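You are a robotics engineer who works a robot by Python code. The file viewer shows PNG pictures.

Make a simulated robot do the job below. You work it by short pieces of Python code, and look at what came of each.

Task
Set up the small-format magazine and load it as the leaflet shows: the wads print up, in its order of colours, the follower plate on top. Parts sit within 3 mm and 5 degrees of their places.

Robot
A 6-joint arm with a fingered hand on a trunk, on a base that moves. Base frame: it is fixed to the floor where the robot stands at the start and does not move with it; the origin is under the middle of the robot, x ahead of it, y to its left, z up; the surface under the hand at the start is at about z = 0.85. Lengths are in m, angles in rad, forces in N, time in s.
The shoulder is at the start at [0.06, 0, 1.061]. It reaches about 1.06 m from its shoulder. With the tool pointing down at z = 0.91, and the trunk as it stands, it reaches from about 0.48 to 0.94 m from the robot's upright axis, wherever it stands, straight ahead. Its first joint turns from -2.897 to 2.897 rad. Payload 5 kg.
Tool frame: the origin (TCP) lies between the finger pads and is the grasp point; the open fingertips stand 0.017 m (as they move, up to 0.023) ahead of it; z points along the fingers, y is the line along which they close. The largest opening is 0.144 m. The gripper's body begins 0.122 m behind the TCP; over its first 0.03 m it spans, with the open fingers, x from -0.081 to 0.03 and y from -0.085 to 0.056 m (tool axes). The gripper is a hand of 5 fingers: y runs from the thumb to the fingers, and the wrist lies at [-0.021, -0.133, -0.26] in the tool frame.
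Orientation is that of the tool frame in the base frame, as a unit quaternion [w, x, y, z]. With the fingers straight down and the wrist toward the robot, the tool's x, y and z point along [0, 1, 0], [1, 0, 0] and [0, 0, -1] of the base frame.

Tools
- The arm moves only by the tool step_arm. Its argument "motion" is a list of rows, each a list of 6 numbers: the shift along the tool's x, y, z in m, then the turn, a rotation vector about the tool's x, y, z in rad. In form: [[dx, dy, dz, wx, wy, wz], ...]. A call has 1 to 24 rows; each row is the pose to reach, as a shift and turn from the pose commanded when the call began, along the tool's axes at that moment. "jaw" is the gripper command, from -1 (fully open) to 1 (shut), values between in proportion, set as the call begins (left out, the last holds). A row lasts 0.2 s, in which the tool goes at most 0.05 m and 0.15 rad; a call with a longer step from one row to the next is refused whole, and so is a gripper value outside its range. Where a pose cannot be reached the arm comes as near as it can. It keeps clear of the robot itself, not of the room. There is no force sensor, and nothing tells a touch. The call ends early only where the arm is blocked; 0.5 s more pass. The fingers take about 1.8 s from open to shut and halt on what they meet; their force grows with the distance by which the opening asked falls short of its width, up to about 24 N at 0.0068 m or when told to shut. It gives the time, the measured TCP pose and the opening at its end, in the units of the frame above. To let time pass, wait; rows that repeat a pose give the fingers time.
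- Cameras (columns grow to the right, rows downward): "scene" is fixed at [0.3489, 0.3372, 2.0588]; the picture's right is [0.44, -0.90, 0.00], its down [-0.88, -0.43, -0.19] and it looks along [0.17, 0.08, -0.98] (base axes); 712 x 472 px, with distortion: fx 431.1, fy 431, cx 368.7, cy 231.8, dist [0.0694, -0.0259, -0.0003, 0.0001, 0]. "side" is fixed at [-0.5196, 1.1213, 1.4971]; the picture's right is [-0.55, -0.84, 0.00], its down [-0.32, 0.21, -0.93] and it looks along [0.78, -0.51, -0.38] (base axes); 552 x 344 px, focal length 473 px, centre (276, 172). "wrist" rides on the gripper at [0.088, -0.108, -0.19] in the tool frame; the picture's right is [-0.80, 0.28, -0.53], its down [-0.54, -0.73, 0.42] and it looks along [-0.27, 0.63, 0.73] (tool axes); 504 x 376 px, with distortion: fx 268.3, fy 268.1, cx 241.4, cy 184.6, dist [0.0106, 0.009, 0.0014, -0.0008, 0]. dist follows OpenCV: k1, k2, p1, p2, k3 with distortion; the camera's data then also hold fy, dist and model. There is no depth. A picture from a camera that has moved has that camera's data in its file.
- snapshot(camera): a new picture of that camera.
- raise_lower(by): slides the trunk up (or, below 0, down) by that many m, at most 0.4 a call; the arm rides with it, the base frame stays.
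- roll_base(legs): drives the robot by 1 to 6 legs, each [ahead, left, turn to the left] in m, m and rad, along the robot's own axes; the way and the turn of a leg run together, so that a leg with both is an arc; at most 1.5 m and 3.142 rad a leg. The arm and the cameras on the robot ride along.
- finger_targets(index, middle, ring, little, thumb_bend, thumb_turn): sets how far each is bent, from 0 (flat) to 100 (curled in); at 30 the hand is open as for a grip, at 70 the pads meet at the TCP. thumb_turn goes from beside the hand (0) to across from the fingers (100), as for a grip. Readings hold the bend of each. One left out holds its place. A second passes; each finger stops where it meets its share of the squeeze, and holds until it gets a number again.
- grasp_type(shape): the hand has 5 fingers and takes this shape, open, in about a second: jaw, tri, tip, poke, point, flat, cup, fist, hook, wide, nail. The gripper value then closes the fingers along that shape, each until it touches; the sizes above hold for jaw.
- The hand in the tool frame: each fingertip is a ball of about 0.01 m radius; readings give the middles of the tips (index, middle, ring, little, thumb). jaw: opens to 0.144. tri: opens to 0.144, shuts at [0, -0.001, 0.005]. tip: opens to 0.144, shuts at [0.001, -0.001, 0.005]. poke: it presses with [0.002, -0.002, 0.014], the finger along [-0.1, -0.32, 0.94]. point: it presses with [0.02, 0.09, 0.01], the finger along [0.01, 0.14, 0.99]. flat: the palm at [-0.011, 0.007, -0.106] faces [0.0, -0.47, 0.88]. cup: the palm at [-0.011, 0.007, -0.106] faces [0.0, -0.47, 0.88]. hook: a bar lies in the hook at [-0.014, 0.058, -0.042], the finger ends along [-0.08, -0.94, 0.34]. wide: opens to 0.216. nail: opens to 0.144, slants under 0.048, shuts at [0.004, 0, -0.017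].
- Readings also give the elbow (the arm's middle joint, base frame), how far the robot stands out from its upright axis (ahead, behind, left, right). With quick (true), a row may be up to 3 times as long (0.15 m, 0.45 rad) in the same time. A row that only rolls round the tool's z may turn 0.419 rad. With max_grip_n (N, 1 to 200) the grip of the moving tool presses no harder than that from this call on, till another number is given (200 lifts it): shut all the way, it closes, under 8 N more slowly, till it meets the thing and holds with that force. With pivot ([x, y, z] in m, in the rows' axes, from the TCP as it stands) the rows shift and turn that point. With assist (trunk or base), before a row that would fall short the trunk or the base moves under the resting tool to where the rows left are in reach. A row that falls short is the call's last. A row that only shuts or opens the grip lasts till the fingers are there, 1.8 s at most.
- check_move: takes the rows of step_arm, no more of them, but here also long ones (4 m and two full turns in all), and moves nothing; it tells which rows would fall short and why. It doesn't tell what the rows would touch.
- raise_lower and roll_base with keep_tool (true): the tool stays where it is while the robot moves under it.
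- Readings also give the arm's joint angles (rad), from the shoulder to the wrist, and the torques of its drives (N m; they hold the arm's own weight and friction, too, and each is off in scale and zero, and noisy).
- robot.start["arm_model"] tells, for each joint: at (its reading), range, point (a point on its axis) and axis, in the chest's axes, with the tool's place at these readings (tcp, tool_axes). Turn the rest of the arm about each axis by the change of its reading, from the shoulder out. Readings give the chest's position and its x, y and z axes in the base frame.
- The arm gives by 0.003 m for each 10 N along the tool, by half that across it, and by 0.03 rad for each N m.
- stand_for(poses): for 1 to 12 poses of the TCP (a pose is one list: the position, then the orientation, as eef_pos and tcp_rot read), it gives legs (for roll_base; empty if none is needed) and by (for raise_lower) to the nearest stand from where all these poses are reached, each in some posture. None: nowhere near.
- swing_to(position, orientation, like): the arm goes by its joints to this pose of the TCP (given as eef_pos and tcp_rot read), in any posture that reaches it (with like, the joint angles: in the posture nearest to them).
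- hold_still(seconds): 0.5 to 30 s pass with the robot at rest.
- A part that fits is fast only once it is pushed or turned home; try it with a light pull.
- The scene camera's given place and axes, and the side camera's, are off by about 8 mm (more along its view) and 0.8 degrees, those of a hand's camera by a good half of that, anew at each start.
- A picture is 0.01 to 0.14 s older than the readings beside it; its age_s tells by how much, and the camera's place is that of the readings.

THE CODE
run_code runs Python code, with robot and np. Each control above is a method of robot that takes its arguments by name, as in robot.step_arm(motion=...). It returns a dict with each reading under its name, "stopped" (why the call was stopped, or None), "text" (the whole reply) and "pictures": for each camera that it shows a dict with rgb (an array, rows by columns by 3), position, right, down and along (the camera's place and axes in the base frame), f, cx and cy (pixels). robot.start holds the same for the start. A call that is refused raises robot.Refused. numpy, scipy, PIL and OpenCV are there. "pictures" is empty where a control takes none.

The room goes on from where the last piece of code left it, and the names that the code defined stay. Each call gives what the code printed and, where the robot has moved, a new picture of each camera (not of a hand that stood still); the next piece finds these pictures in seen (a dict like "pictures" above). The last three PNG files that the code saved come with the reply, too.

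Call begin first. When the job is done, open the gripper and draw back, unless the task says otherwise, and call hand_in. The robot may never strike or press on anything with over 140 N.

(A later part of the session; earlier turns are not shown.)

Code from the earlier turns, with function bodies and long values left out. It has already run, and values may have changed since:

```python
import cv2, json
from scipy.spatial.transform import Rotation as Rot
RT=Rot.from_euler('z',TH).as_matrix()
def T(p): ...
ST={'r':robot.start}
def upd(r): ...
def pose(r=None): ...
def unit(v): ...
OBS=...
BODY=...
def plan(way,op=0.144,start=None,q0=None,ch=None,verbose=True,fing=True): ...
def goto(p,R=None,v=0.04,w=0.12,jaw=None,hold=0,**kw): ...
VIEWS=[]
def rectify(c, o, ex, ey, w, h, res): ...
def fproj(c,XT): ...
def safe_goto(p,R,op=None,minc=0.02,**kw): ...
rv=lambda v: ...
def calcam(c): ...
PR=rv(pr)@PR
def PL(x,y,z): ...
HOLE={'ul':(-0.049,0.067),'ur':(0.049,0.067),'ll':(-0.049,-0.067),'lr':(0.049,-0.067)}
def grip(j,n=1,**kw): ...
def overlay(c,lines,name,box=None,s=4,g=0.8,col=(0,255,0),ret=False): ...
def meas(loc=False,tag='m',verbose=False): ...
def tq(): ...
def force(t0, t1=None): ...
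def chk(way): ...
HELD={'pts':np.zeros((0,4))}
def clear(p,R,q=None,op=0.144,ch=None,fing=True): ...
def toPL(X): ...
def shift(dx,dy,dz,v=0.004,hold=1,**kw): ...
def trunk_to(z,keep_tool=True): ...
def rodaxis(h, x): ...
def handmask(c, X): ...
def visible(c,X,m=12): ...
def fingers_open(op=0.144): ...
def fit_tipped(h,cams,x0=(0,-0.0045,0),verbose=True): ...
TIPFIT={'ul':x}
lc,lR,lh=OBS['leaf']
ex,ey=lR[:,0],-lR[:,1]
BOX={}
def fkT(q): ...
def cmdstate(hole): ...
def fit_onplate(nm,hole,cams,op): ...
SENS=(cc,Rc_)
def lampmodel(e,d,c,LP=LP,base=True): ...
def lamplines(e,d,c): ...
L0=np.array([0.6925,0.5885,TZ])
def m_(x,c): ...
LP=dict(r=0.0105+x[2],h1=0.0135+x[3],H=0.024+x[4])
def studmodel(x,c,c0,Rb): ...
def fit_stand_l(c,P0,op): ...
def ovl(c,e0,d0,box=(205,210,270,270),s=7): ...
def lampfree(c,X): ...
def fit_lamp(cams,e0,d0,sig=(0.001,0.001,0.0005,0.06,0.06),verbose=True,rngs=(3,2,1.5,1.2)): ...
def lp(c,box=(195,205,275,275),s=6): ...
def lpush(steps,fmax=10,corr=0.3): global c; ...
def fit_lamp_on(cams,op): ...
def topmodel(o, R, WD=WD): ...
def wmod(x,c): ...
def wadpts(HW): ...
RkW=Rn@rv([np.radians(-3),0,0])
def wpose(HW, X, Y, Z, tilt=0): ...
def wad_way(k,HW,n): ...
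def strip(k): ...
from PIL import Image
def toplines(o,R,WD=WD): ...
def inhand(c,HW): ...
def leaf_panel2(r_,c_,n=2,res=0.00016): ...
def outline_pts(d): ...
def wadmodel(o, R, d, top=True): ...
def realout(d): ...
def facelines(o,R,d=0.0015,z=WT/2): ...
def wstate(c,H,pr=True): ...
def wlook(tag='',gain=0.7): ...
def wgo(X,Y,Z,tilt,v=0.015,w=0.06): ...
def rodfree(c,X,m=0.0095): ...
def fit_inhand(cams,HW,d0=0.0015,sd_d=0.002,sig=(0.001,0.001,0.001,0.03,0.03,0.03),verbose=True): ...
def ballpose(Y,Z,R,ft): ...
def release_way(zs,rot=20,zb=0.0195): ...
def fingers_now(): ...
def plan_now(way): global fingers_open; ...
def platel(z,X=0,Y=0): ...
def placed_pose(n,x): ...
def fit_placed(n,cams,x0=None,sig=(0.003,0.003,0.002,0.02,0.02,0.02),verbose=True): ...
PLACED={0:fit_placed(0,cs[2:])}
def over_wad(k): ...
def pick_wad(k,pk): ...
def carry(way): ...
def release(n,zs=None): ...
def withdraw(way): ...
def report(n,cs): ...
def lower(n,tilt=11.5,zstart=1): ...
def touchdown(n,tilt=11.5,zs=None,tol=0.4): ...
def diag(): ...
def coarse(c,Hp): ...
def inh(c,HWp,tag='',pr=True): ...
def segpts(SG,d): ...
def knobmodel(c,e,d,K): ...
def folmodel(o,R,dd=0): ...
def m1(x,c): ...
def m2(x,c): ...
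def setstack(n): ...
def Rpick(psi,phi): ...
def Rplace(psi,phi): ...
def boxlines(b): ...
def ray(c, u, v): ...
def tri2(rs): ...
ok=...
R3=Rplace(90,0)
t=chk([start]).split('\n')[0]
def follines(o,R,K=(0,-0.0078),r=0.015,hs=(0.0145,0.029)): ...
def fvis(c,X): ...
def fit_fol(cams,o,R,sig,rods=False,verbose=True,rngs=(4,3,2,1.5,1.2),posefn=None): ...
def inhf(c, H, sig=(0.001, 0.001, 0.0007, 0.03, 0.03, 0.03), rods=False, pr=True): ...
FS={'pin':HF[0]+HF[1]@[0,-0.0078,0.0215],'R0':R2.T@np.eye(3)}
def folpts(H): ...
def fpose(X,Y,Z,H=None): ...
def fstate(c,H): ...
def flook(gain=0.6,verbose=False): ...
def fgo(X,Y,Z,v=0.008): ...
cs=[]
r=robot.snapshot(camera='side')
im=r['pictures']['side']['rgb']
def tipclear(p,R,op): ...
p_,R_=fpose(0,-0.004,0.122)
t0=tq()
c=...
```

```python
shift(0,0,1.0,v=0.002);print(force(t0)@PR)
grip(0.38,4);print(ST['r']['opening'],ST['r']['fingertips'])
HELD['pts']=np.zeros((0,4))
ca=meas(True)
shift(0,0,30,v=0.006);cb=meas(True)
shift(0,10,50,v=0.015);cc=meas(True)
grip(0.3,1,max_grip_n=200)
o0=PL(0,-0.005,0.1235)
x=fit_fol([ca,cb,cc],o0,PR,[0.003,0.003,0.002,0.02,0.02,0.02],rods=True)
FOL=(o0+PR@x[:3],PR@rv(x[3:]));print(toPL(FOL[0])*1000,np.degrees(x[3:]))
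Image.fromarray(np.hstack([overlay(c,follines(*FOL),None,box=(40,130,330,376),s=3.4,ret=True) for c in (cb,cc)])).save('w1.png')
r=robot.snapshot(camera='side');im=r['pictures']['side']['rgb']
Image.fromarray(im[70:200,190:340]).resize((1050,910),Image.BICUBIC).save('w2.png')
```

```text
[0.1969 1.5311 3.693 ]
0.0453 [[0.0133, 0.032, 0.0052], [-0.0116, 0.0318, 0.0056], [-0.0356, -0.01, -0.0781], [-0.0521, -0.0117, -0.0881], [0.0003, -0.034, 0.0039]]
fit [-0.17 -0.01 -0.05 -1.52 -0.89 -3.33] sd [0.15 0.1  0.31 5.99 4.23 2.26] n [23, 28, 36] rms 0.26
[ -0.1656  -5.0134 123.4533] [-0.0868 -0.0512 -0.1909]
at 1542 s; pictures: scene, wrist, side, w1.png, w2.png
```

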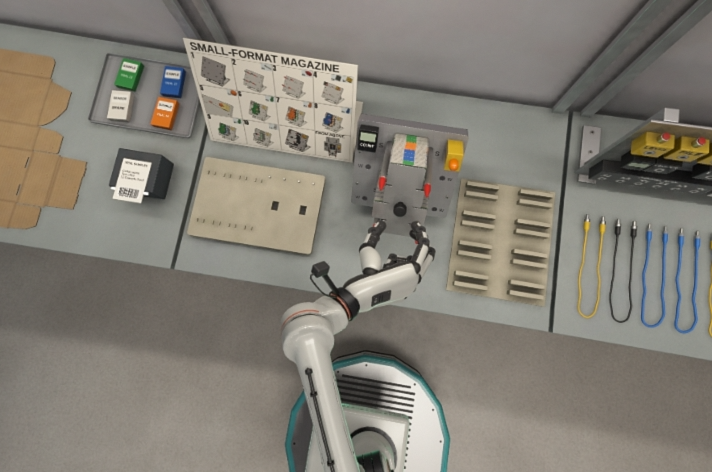

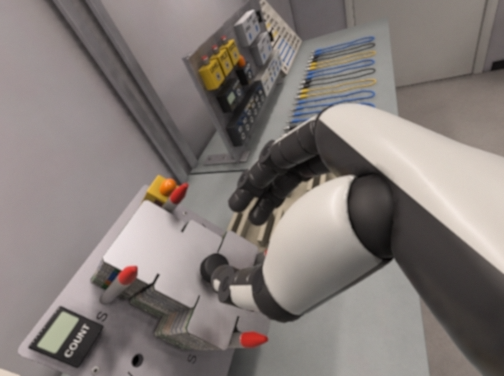

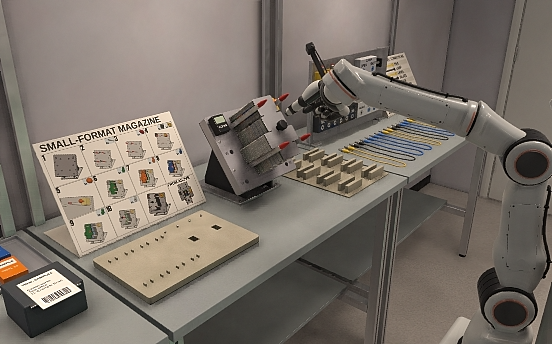

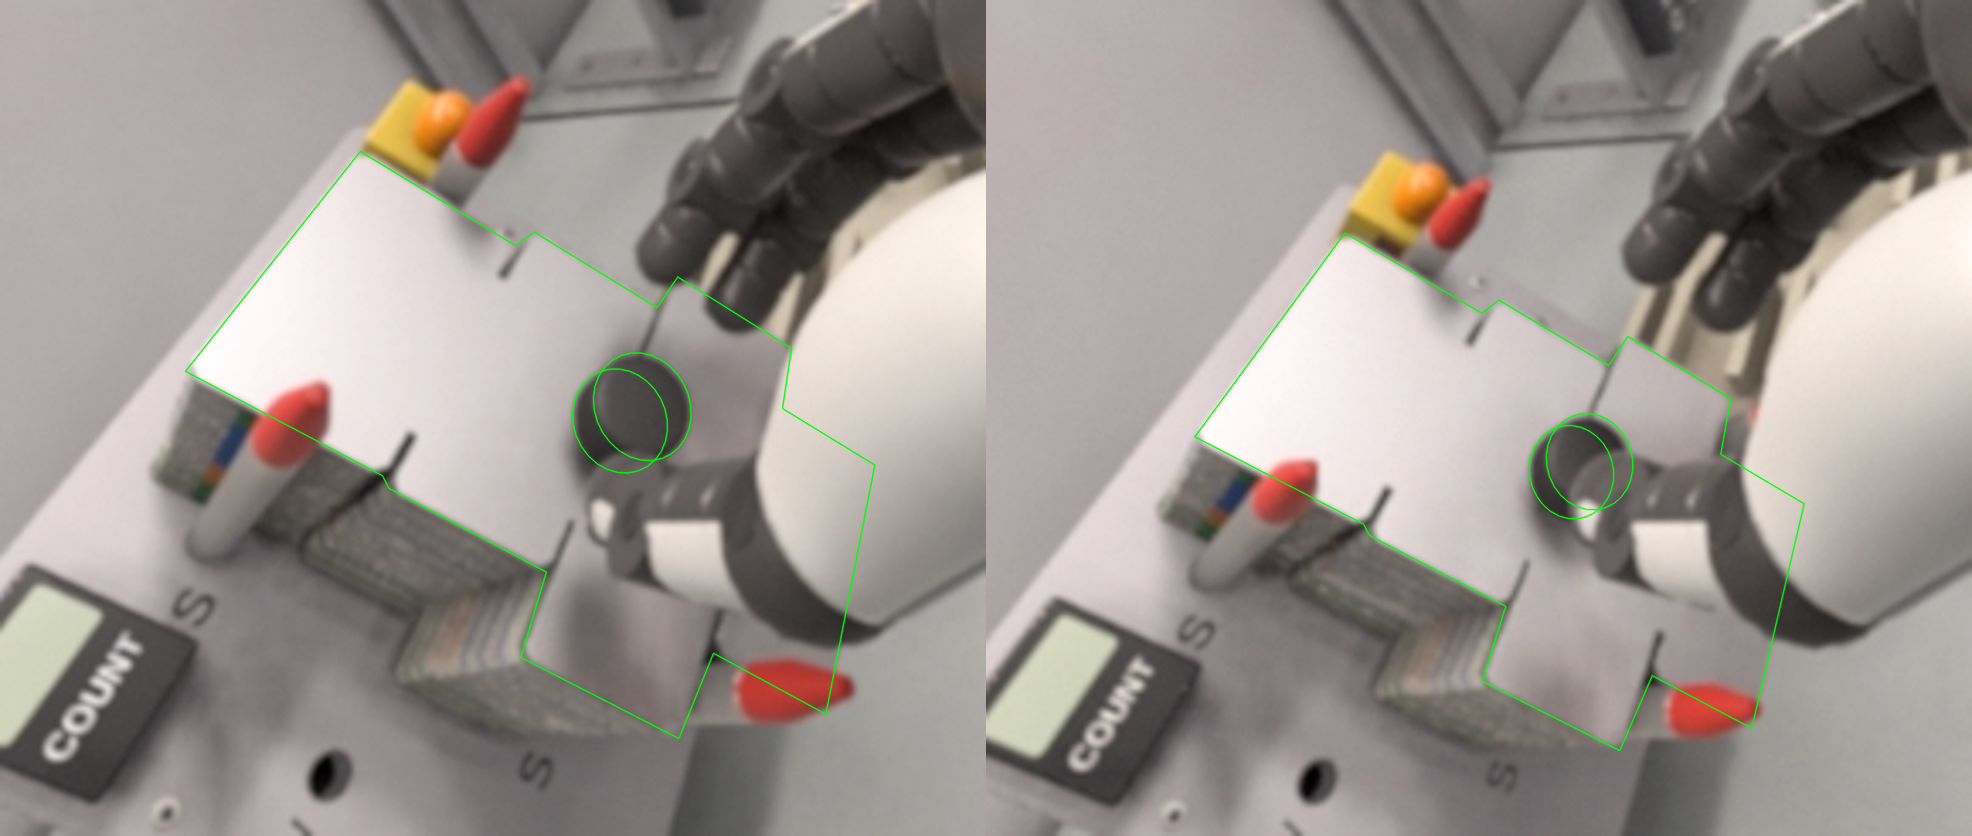

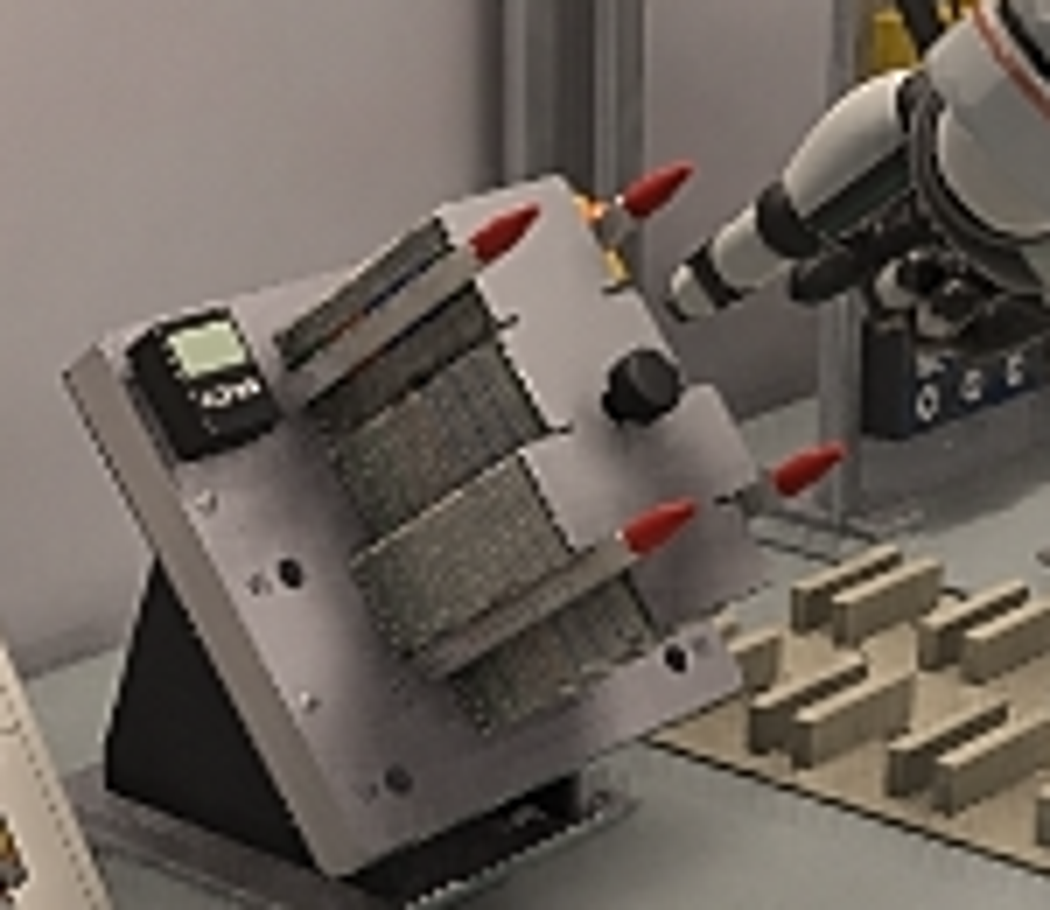

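```python
def leaf_avg(r_,c_,res=0.00012,nmax=14):
    w=0.42/4;hh_=0.088;o=lc-ex*0.21+ex*w*c_-ey*0.152+ey*(0.036+0.088*r_);mid=o+ex*w/2+ey*hh_/2
    sc=[]
    for i,v in enumerate(VIEWS):
        kk=calcam(v);P_=np.array([mid+ex*w*a+ey*hh_*b for a,b in [(-.25,-.25),(.3,-.25),(.25,.25),(-.25,.25),(0,0)]]);u=fproj(kk,P_)
        if (u[:,0]>2).all() and (u[:,0]<502).all() and (u[:,1]>2).all() and (u[:,1]<374).all() and handmask(kk,P_).all() and ((P_-T(kk['position']))@(RT.T@np.array(kk['along']))>0).all():
            sc.append((min(np.linalg.norm(u[1]-u[0])/(0.55*w),np.linalg.norm(u[3]-u[0])/(0.5*hh_)),kk))
    sc.sort(key=lambda a:-a[0]);print([round(s) for s,kk in sc[:nmax]])
    ims=[rectify(kk,o,ex,ey,w,hh_,res).astype(np.float32) for s,kk in sc[:nmax]]
    H_,W_=ims[0].shape[:2];mask=np.zeros((H_,W_),np.uint8);mask[int(H_*.25):int(H_*.8),int(W_*.22):int(W_*.8)]=1
    ref=ims[0].mean(2);acc=[]
    for im in ims:
        M_=np.eye(2,3,dtype=np.float32)
        try:
            cc_,M_=cv2.findTransformECC(ref,im.mean(2),M_,cv2.MOTION_AFFINE,(3,100,1e-6),mask,5)
            if cc_>0.9:
                w_=cv2.warpAffine(im,M_,(W_,H_),flags=cv2.INTER_CUBIC|cv2.WARP_INVERSE_MAP);acc.append(w_*(ims[0][mask>0].mean(0)/w_[mask>0].mean(0)))
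        except Exception as e:pass
    print(len(acc));A=np.mean(acc,0);A=A+1.5*(A-cv2.GaussianBlur(A,(0,0),8))
    return np.clip(A*230/np.percentile(A,90),0,255).astype(np.uint8)
Image.fromarray(np.hstack([leaf_avg(0,1),leaf_avg(0,2)])).save('w1.png')
```

```text
[997, 882, 851, 665, 622]
4
[828, 823, 823, 823, 819, 813, 813, 811, 811, 810, 810, 809, 808, 808]
14
at 1542 s; pictures: w1.png
```

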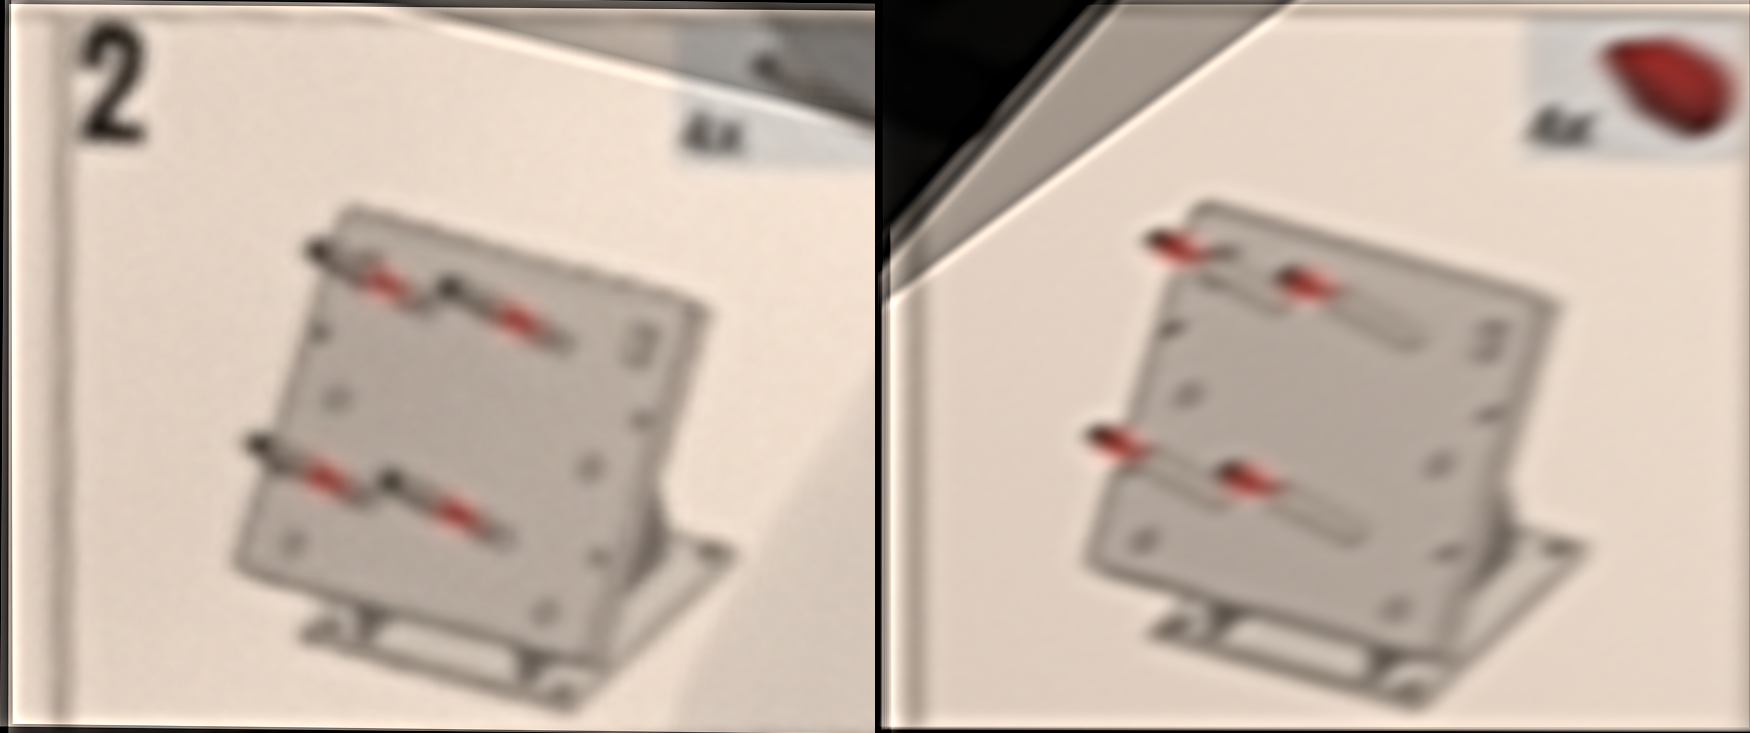

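```python
OBS['folknob']=(PL(0,-0.013,0.138),PR,np.array([0.016,0.016,0.016]))
Rh=Rot.from_rotvec(0.5*Rot.from_matrix(R3@RkW.T).as_rotvec()).as_matrix()@RkW
Rq=Rot.from_rotvec(0.25*Rot.from_matrix(R3@RkW.T).as_rotvec()).as_matrix()@RkW
way=[(PL(0.03,0.0,0.26),R3),(PL(0.06,0.02,0.27),Rh),(PL(0.12,-0.01,0.25),Rq),(PL(0.14,0.0,0.26),RkW)]
ok,q=plan(way,op=0.05);t=chk(way).split('\n')[0];print(t);assert ok and t.startswith('every')
fin=[cc]
for w_ in way:
    safe_goto(*w_,op=0.05,minc=0.02,v=0.02,w=0.08,hold=1);fin.append(meas(True,verbose=True))
Image.fromarray(np.vstack([np.hstack([overlay(c,[],None,box=(0,60,330,376),s=2.6,ret=True) for c in fin[i:i+2]]) for i in (1,3)])).save('w1.png')
```

```text
ik 0.0000 dq 0.06 [-0.35 -0.07  0.    1.31 -1.42  1.64  1.69] {'rod_ur': (0.057, 11)}
ik 0.0000 dq 0.10 [-0.01 -0.03  0.    1.07 -0.71  1.39  0.49] {}
ik 0.0000 dq 0.09 [ 0.23  0.09  0.    0.95 -0.37  1.49 -0.22] {}
ik 0.0142 dq 0.18 [ 0.29  0.44  0.    0.33 -0.49  2.06 -0.88] {}
would fall short: row 4 (row 4: the arm is stretched; short by 0.005 m and 0.087 rad; the last pose is in reach with the trunk moved by 0.1 m; with assist the robot looks for a place from which the rows are in reach)
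Traceback (most recent call last):
  File "code271", line 5, in <module>
    ok,q=plan(way,op=0.05);t=chk(way).split('\n')[0];print(t);assert ok and t.startswith('every')
                                                                     ^^^^^^^^^^^^^^^^^^^^^^^^^^^^
AssertionError
at 1542 s; pictures: scene, wrist, side
```

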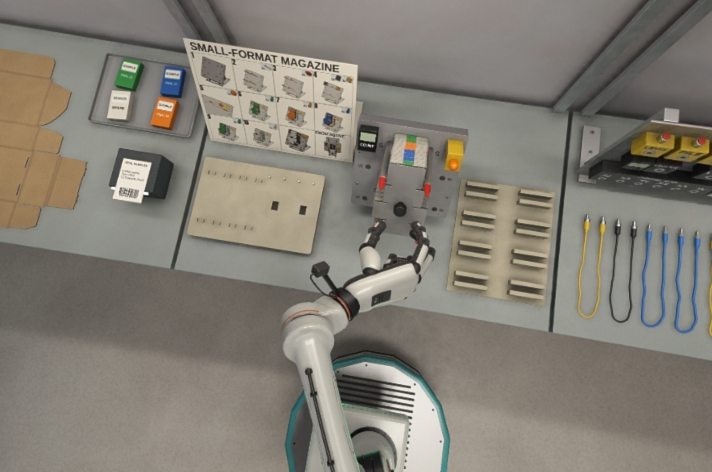

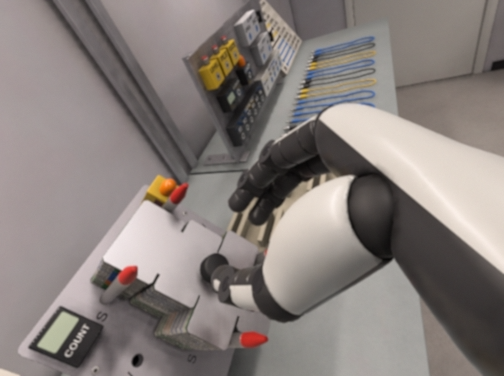

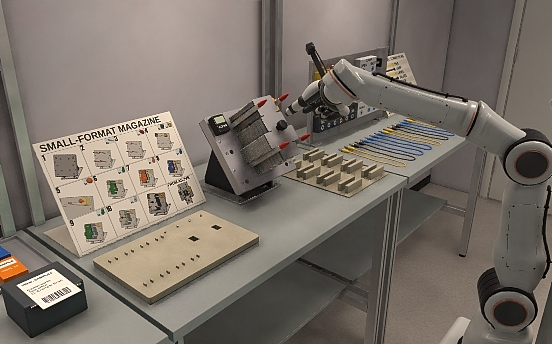

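```python
fin=[cc]
for w_ in way[:3]:
    safe_goto(*w_,op=0.05,minc=0.02,v=0.02,w=0.08,hold=1);fin.append(meas(True,verbose=True))
trunk_to(1.05)
way=[(PL(0.14,0.0,0.26),RkW),(np.array([0.66,-0.05,1.17]),RkW)]
t=chk(way).split('\n')[0];print(t);assert t.startswith('every')
for w_ in way:
    safe_goto(*w_,op=0.05,minc=0.02,v=0.02,w=0.08,hold=1);fin.append(meas(True,verbose=True))
Image.fromarray(np.vstack([np.hstack([overlay(c,[],None,box=(0,30,330,376),s=2.6,ret=True) for c in fin[i:i+2]]) for i in (2,4)])).save('w1.png')
```

```text
locate n=3 dp [-0.58 -0.89 -0.32] dr [ 0.01  0.04 -0.05] rms 0.13
locate n=6 dp [-0.97 -1.1   0.75] dr [ 0.03  0.04 -0.08] rms 0.11
locate n=4 dp [-0.53  0.57  0.63] dr [ 0.   -0.    0.08] rms 0.06
chest [-0.0588  0.1596  1.0472] [-0.459, 0.131]
every row is in reach
locate n=5 dp [-0.15  0.13  0.61] dr [-0.02  0.01  0.03] rms 0.06
locate n=5 dp [ 0.37 -0.8  -0.21] dr [-0.06 -0.02 -0.02] rms 0.15
at 1556 s; pictures: scene, wrist, side, w1.png
```

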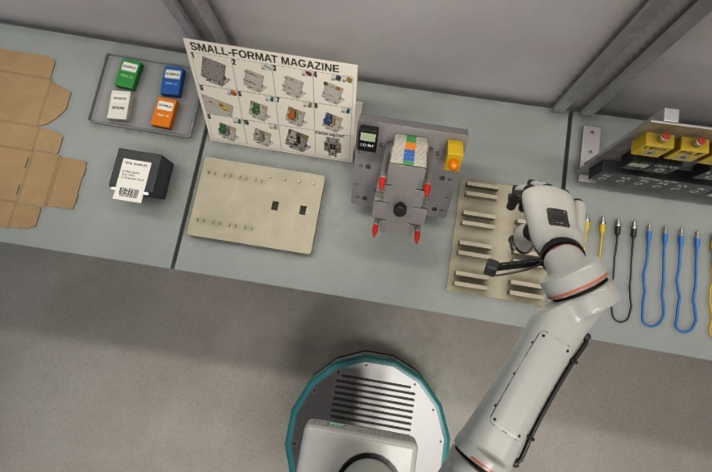

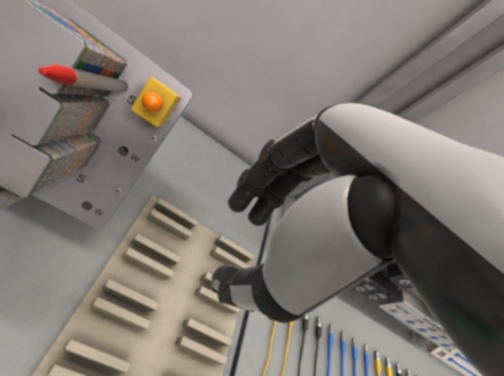

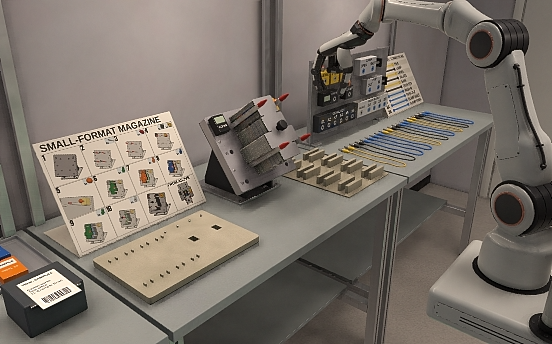

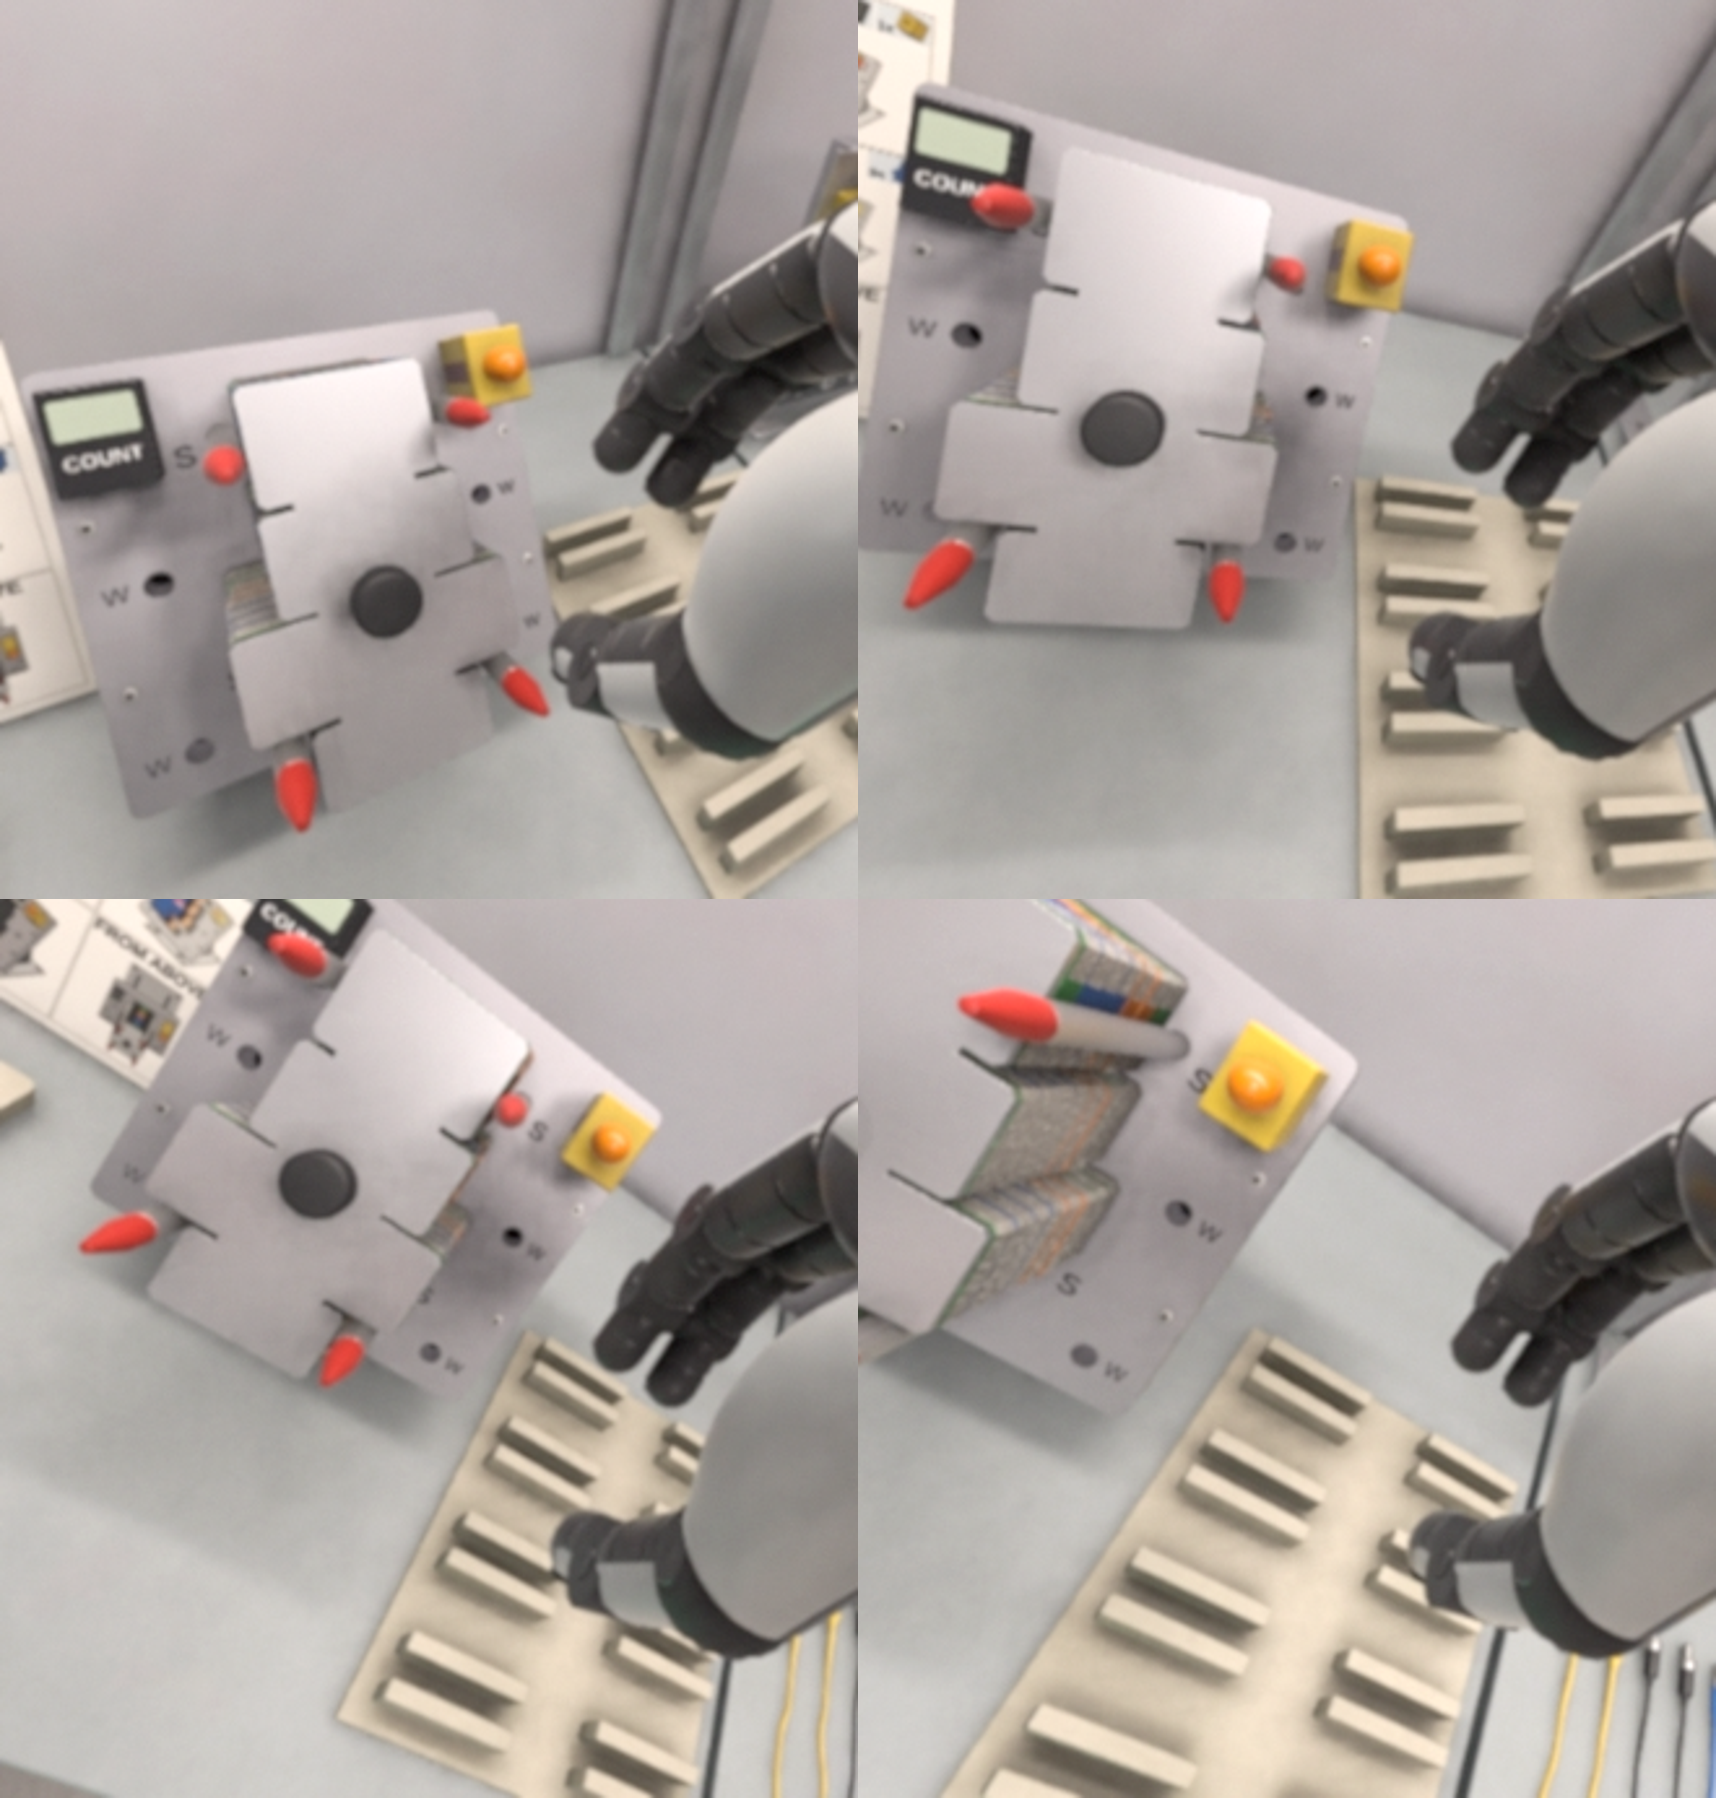

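```python
allv=[cb]+fin
for h in HOLE:
    e,d=rodaxis(h,TIPFIT[h][:3]);ctr=e+d*0.19;use=[]
    for c in allv:
        v=unit(ctr-T(c['position']))
        if visible(c,ctr,14) and fvis(c,np.array([ctr,ctr+d*0.015])).all() and abs(v@d)<0.93:use.append(c)
    x=fit_tipped(h,use,x0=TIPFIT[h][:3],verbose=False);print(h,len(use),'top offset mm',np.round(x[:3]*1000,1),'tip lean deg',np.round(np.degrees(x[3:]),1),'before',np.round(TIPFIT[h][:3]*1000,1))
x=fit_fol(allv[:-1],o0,PR,[0.003,0.003,0.002,0.02,0.02,0.02],rods=True);print('follower',np.round(toPL(o0+PR@x[:3])*1000,1),np.round(np.degrees(x[3:]),2))
print(SENS,BOX,LP,L0)
print({n_:np.round(v[:3]*1000,1).tolist() for n_,v in PLACED.items()})
c=fin[3]
overlay(c,boxlines(OBS['counter'])+boxlines(OBS['sensor'])+boxlines(OBS['lamp']),'w1.png',box=(0,40,240,280),s=4)
r=robot.snapshot(camera='scene');im=r['pictures']['scene']['rgb']
Image.fromarray(im[100:260,335:485]).resize((1050,1120),Image.BICUBIC).save('w2.png')
```

```text
Traceback (most recent call last):
  File "code273", line 7, in <module>
    x=fit_tipped(h,use,x0=TIPFIT[h][:3],verbose=False);print(h,len(use),'top offset mm',np.round(x[:3]*1000,1),'tip lean deg',np.round(np.degrees(x[3:]),1),'before',np.round(TIPFIT[h][:3]*1000,1))
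  File "code127", line 6, in fit_tipped
    return edge_fit(model,np.r_[x0,0,0],[0.004,0.004,0.002,0.05,0.05],cams,rngs=(4,3,2,1.5,1.2),verbose=verbose)
  File "code53", line 33, in edge_fit
    s=least_squares(f,x,x_scale=sig);x=s.x
  File "code53", line 32, in f
    return np.r_[np.concatenate(out),(x-x0)/sig]
                 ~~~~~~~~~~~~~~^^^^^
ValueError: need at least one array to concatenate
at 1556 s; pictures: none, as the robot has not moved
```

```python
for h in HOLE:
    e,d=rodaxis(h,TIPFIT[h][:3]);ctr=e+d*0.19;use=[];ang=[]
    for c in allv:
        v=unit(ctr-T(c['position']));ang.append(round(float(abs(v@d)),2))
        if visible(c,ctr,10) and fvis(c,np.array([ctr,ctr+d*0.015])).all() and abs(v@d)<0.97:use.append(c)
    if not use:print(h,'no view',ang);continue
    x=fit_tipped(h,use,x0=TIPFIT[h][:3],verbose=True);print(h,len(use),'top offset mm',np.round(x[:3]*1000,1),'tip lean deg',np.round(np.degrees(x[3:]),1),'before',np.round(TIPFIT[h][:3]*1000,1))
x=fit_fol(allv[:-1],o0,PR,[0.003,0.003,0.002,0.02,0.02,0.02],rods=True);print('follower',np.round(toPL(o0+PR@x[:3])*1000,1),np.round(np.degrees(x[3:]),2))
print({n_:np.round(v[:3]*1000,1).tolist() for n_,v in PLACED.items()})
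c=fin[3]
overlay(c,boxlines(OBS['counter'])+boxlines(OBS['sensor'])+boxlines(OBS['lamp']),'w1.png',box=(0,40,240,280),s=4)
r=robot.snapshot(camera='scene');im=r['pictures']['scene']['rgb']
Image.fromarray(im[100:260,335:485]).resize((1050,1120),Image.BICUBIC).save('w2.png')
```

```text
fit [-0.27 -4.3   0.04 18.73 -8.91] sd [0.13 0.1  0.27 6.34 5.89] n [46, 44, 40] rms 0.36
ul 3 top offset mm [-0.3 -4.3  0. ] tip lean deg [ 1.1 -0.5] before [ 0.1 -4.6 -0.7]
fit [-0.23 -4.24  0.37  2.76 -1.25] sd [0.13 0.09 0.16 6.31 4.82] n [45, 44, 44, 45, 46] rms 0.33
ur 5 top offset mm [-0.2 -4.2  0.4] tip lean deg [ 0.2 -0.1] before [-0.8 -4.6  0.1]
fit [ -0.9   -5.62  -0.74   0.15 -33.58] sd [0.09 0.16 0.24 4.83 7.33] n [42, 28, 43, 35, 38] rms 0.31
ll 5 top offset mm [-0.9 -5.6 -0.7] tip lean deg [ 0.  -1.9] before [ 1.1 -4.5  0.4]
fit [  0.8   -6.11  -1.19   1.73 -10.39] sd [ 0.14  0.3   0.62  7.24 10.63] n [44, 39, 42] rms 0.29
lr 3 top offset mm [ 0.8 -6.1 -1.2] tip lean deg [ 0.1 -0.6] before [-0.3 -4.6  0.6]
fit [-0.37  0.02  0.2   1.01  0.28 -1.  ] sd [0.06 0.07 0.16 2.57 3.37 0.87] n [28, 36, 35, 49, 50, 48] rms 0.22
follower [ -0.4  -5.  123.7] [ 0.06  0.02 -0.06]
{0: [0.2, -1.5, -1.3], 1: [0.4, -1.6, -0.8], 2: [1.1, -2.0, -1.1], 3: [0.2, -2.5, -1.1], 4: [-0.2, -3.1, -1.0], 5: [-0.2, -3.4, -0.7], 6: [0.0, -4.1, -1.0], 7: [0.2, -4.8, -1.0]}
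at 1556 s; pictures: w1.png, w2.png
```

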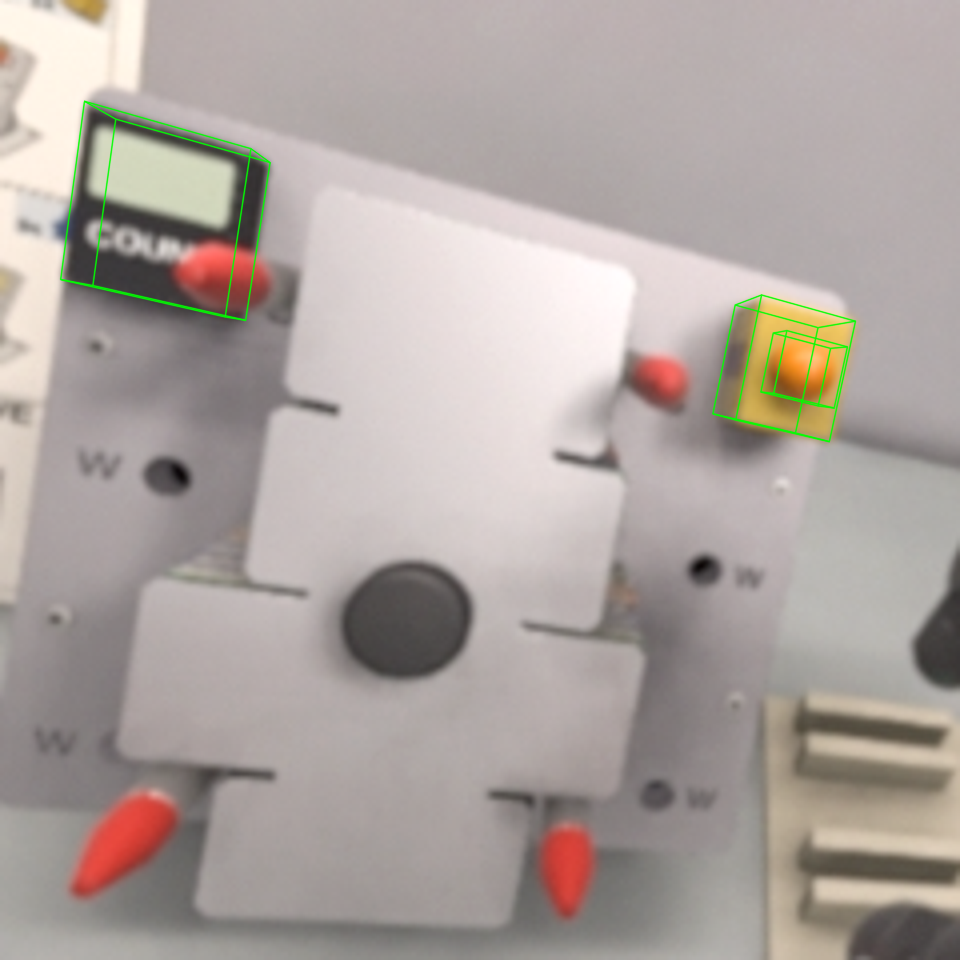

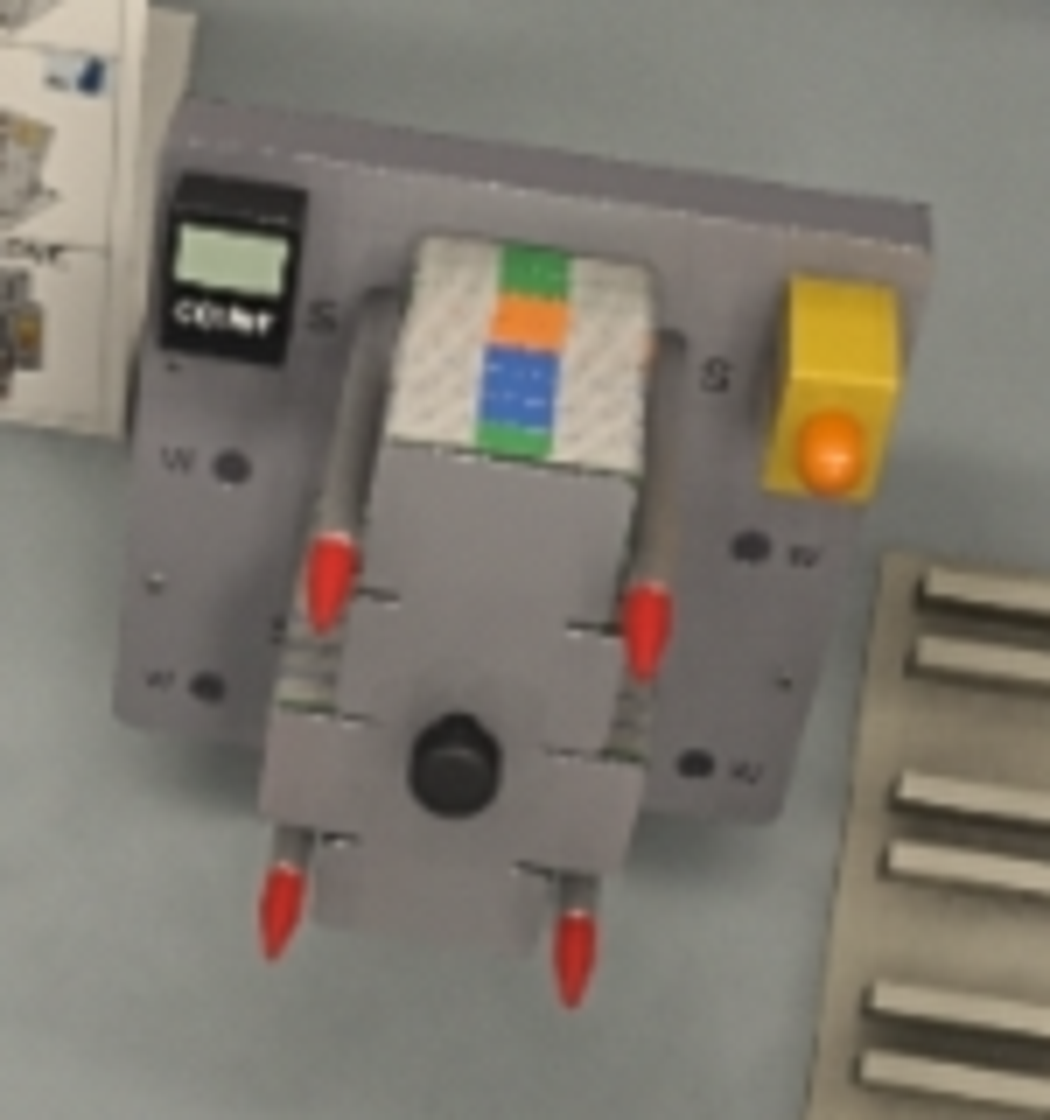

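```python
before=robot.snapshot(camera='side')['pictures']['side']['rgb'].astype(float)
w_=(np.array([0.47,-0.05,1.20]),RkW)
t=chk([w_]).split('\n')[0];print(t);assert t.startswith('every')
safe_goto(*w_,op=0.05,minc=0.03,v=0.03,hold=1)
grip(-1,4,max_grip_n=200);upd(robot.hold_still(seconds=15))
print(ST['r']['opening'],pose()[0],sorted(clear(*pose(),None,0.144).items(),key=lambda kv:kv[1][0])[:3])
after=robot.snapshot(camera='side')['pictures']['side']['rgb']
bx=(slice(85,200),slice(195,312))
Image.fromarray(np.hstack([before[bx].astype(np.uint8),after[bx]])).resize((117*2*7,115*7),Image.BICUBIC).save('w1.png')
s0=robot.start['pictures']['scene']['rgb'];s1=robot.snapshot(camera='scene')['pictures']['scene']['rgb']
Image.fromarray(np.vstack([s0[20:340],s1[20:340]])).resize((712*2,640*2),Image.BICUBIC).save('w2.png')
```

```text
every row is in reach
0.1354 [ 0.4685 -0.0518  1.203 ] [('rod_ur', (0.205, 14)), ('rod_lr', (0.206, 11)), ('stackw', (0.234, 11))]
at 1580 s; pictures: scene, wrist, side, w1.png, w2.png
```

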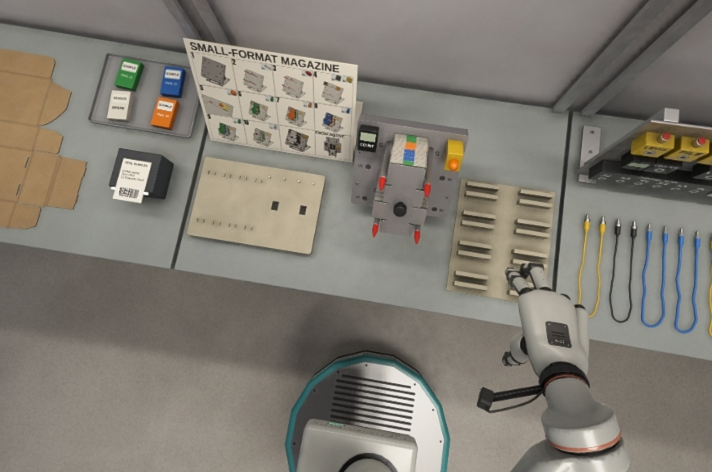

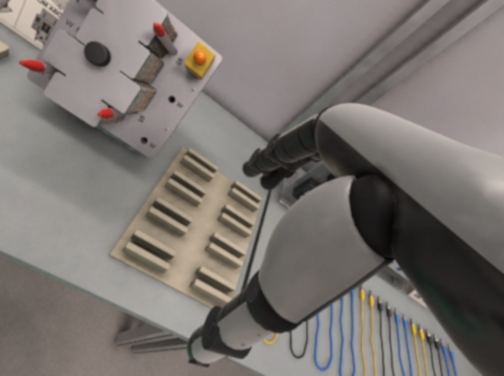

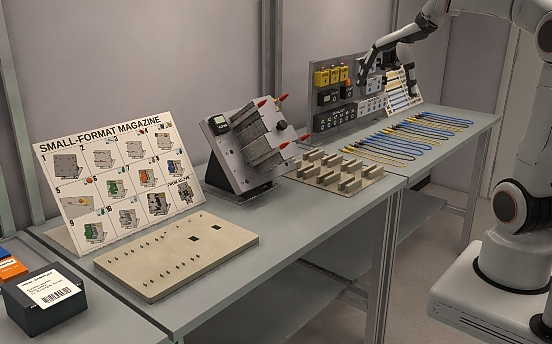

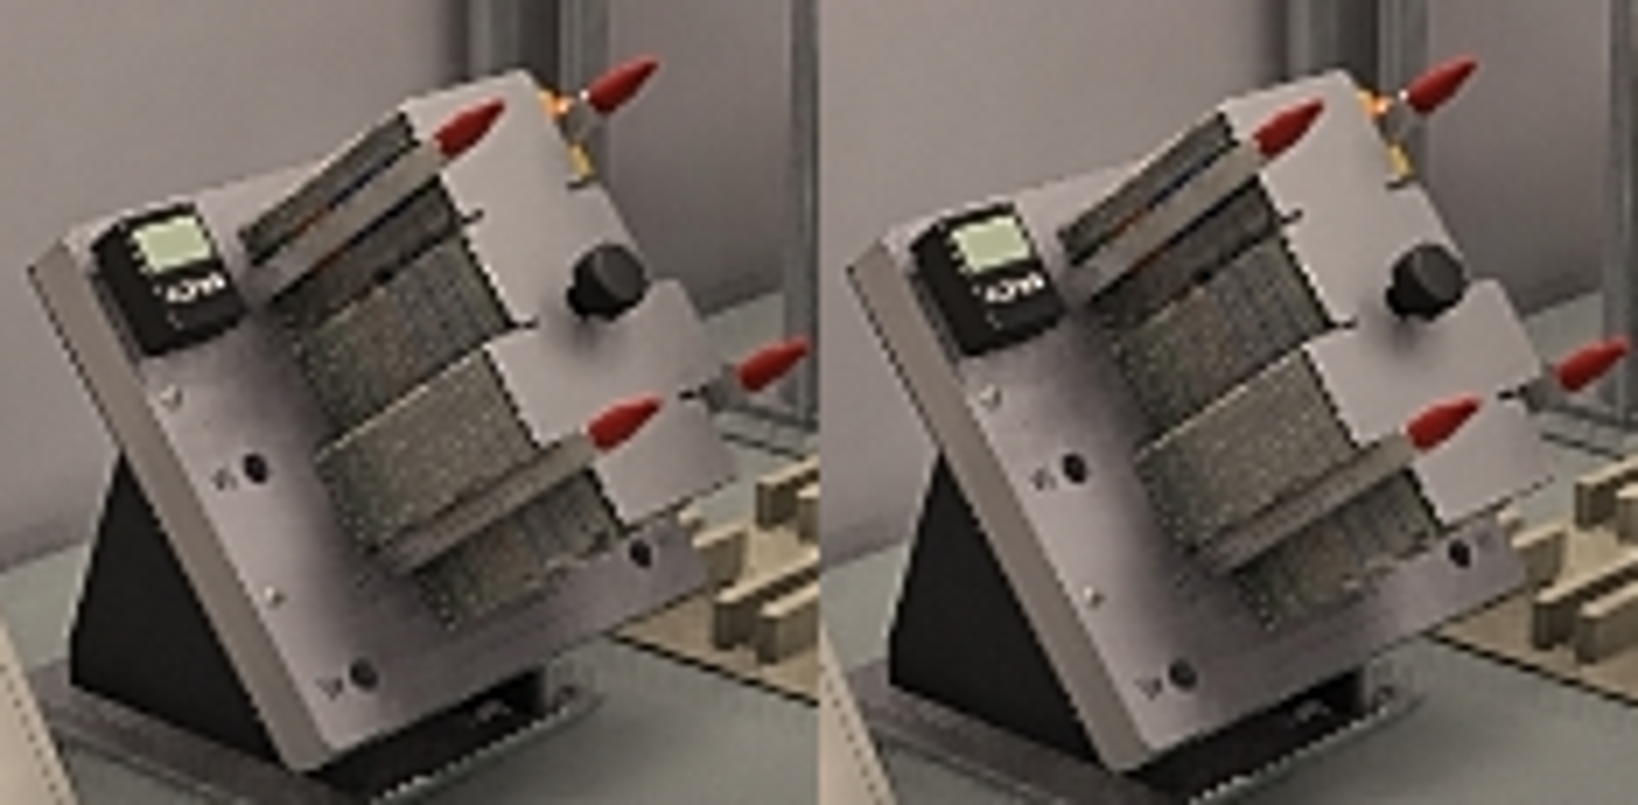

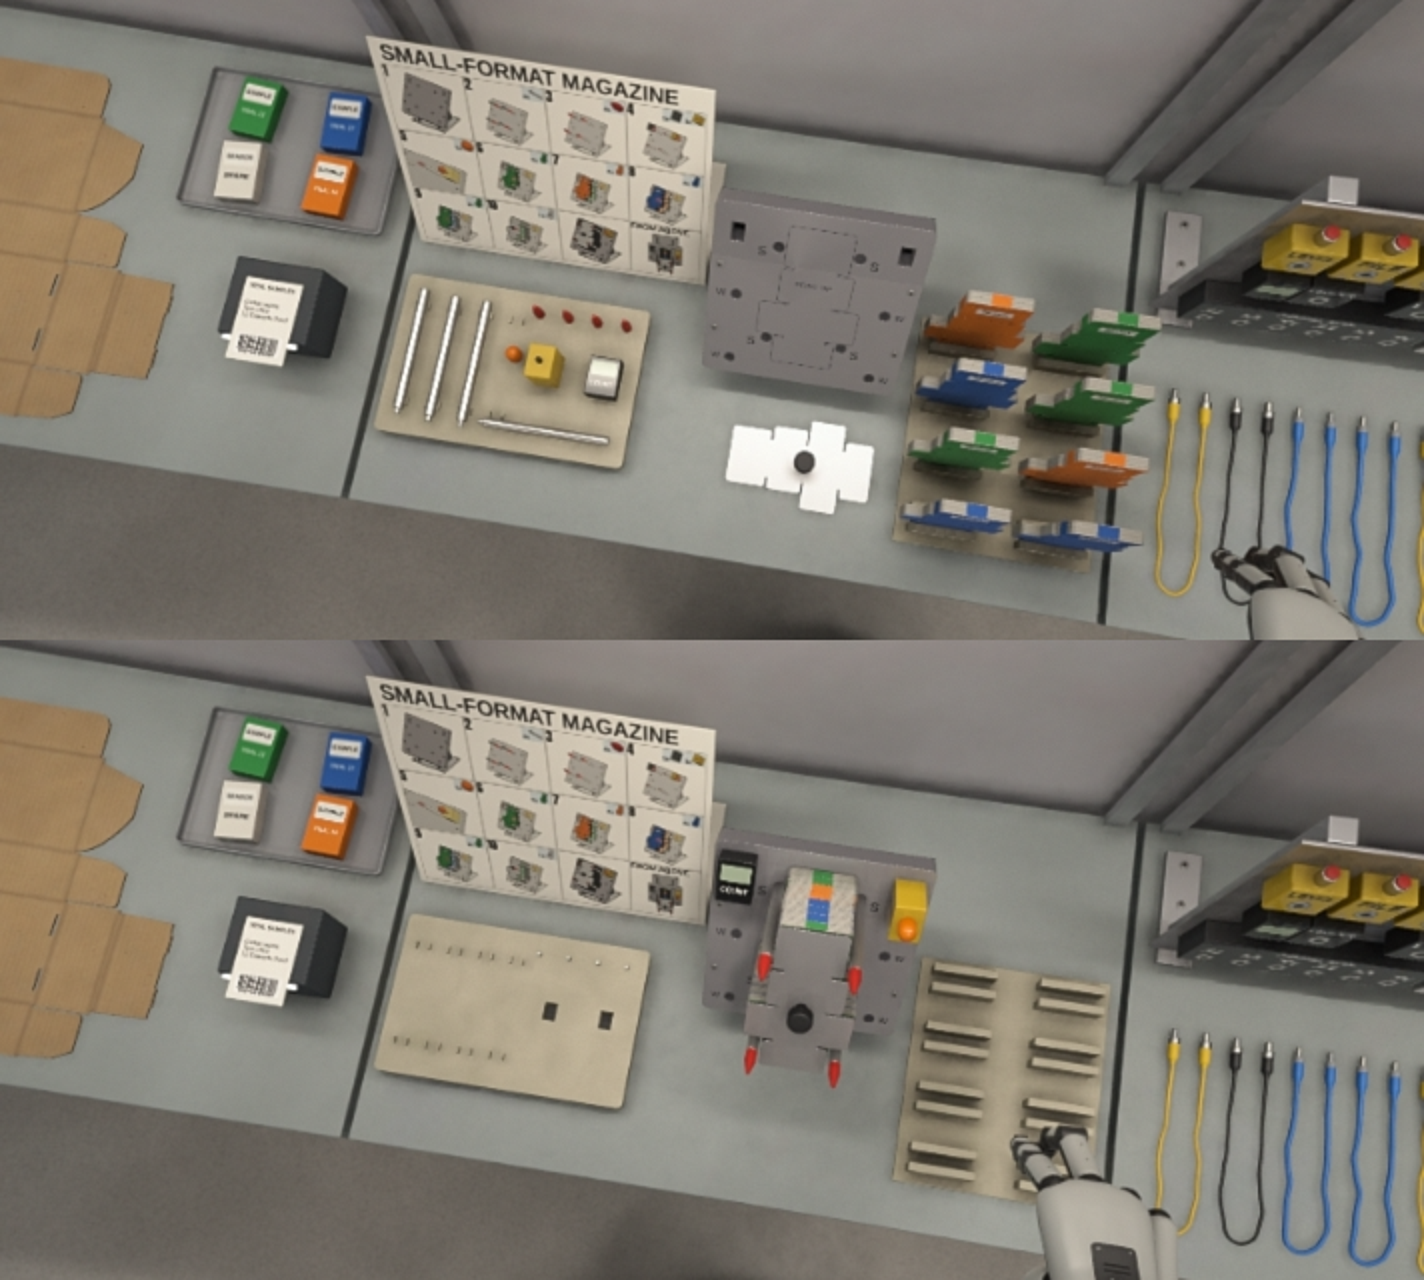

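Request:
hand_in()

```text
Handed in.
```

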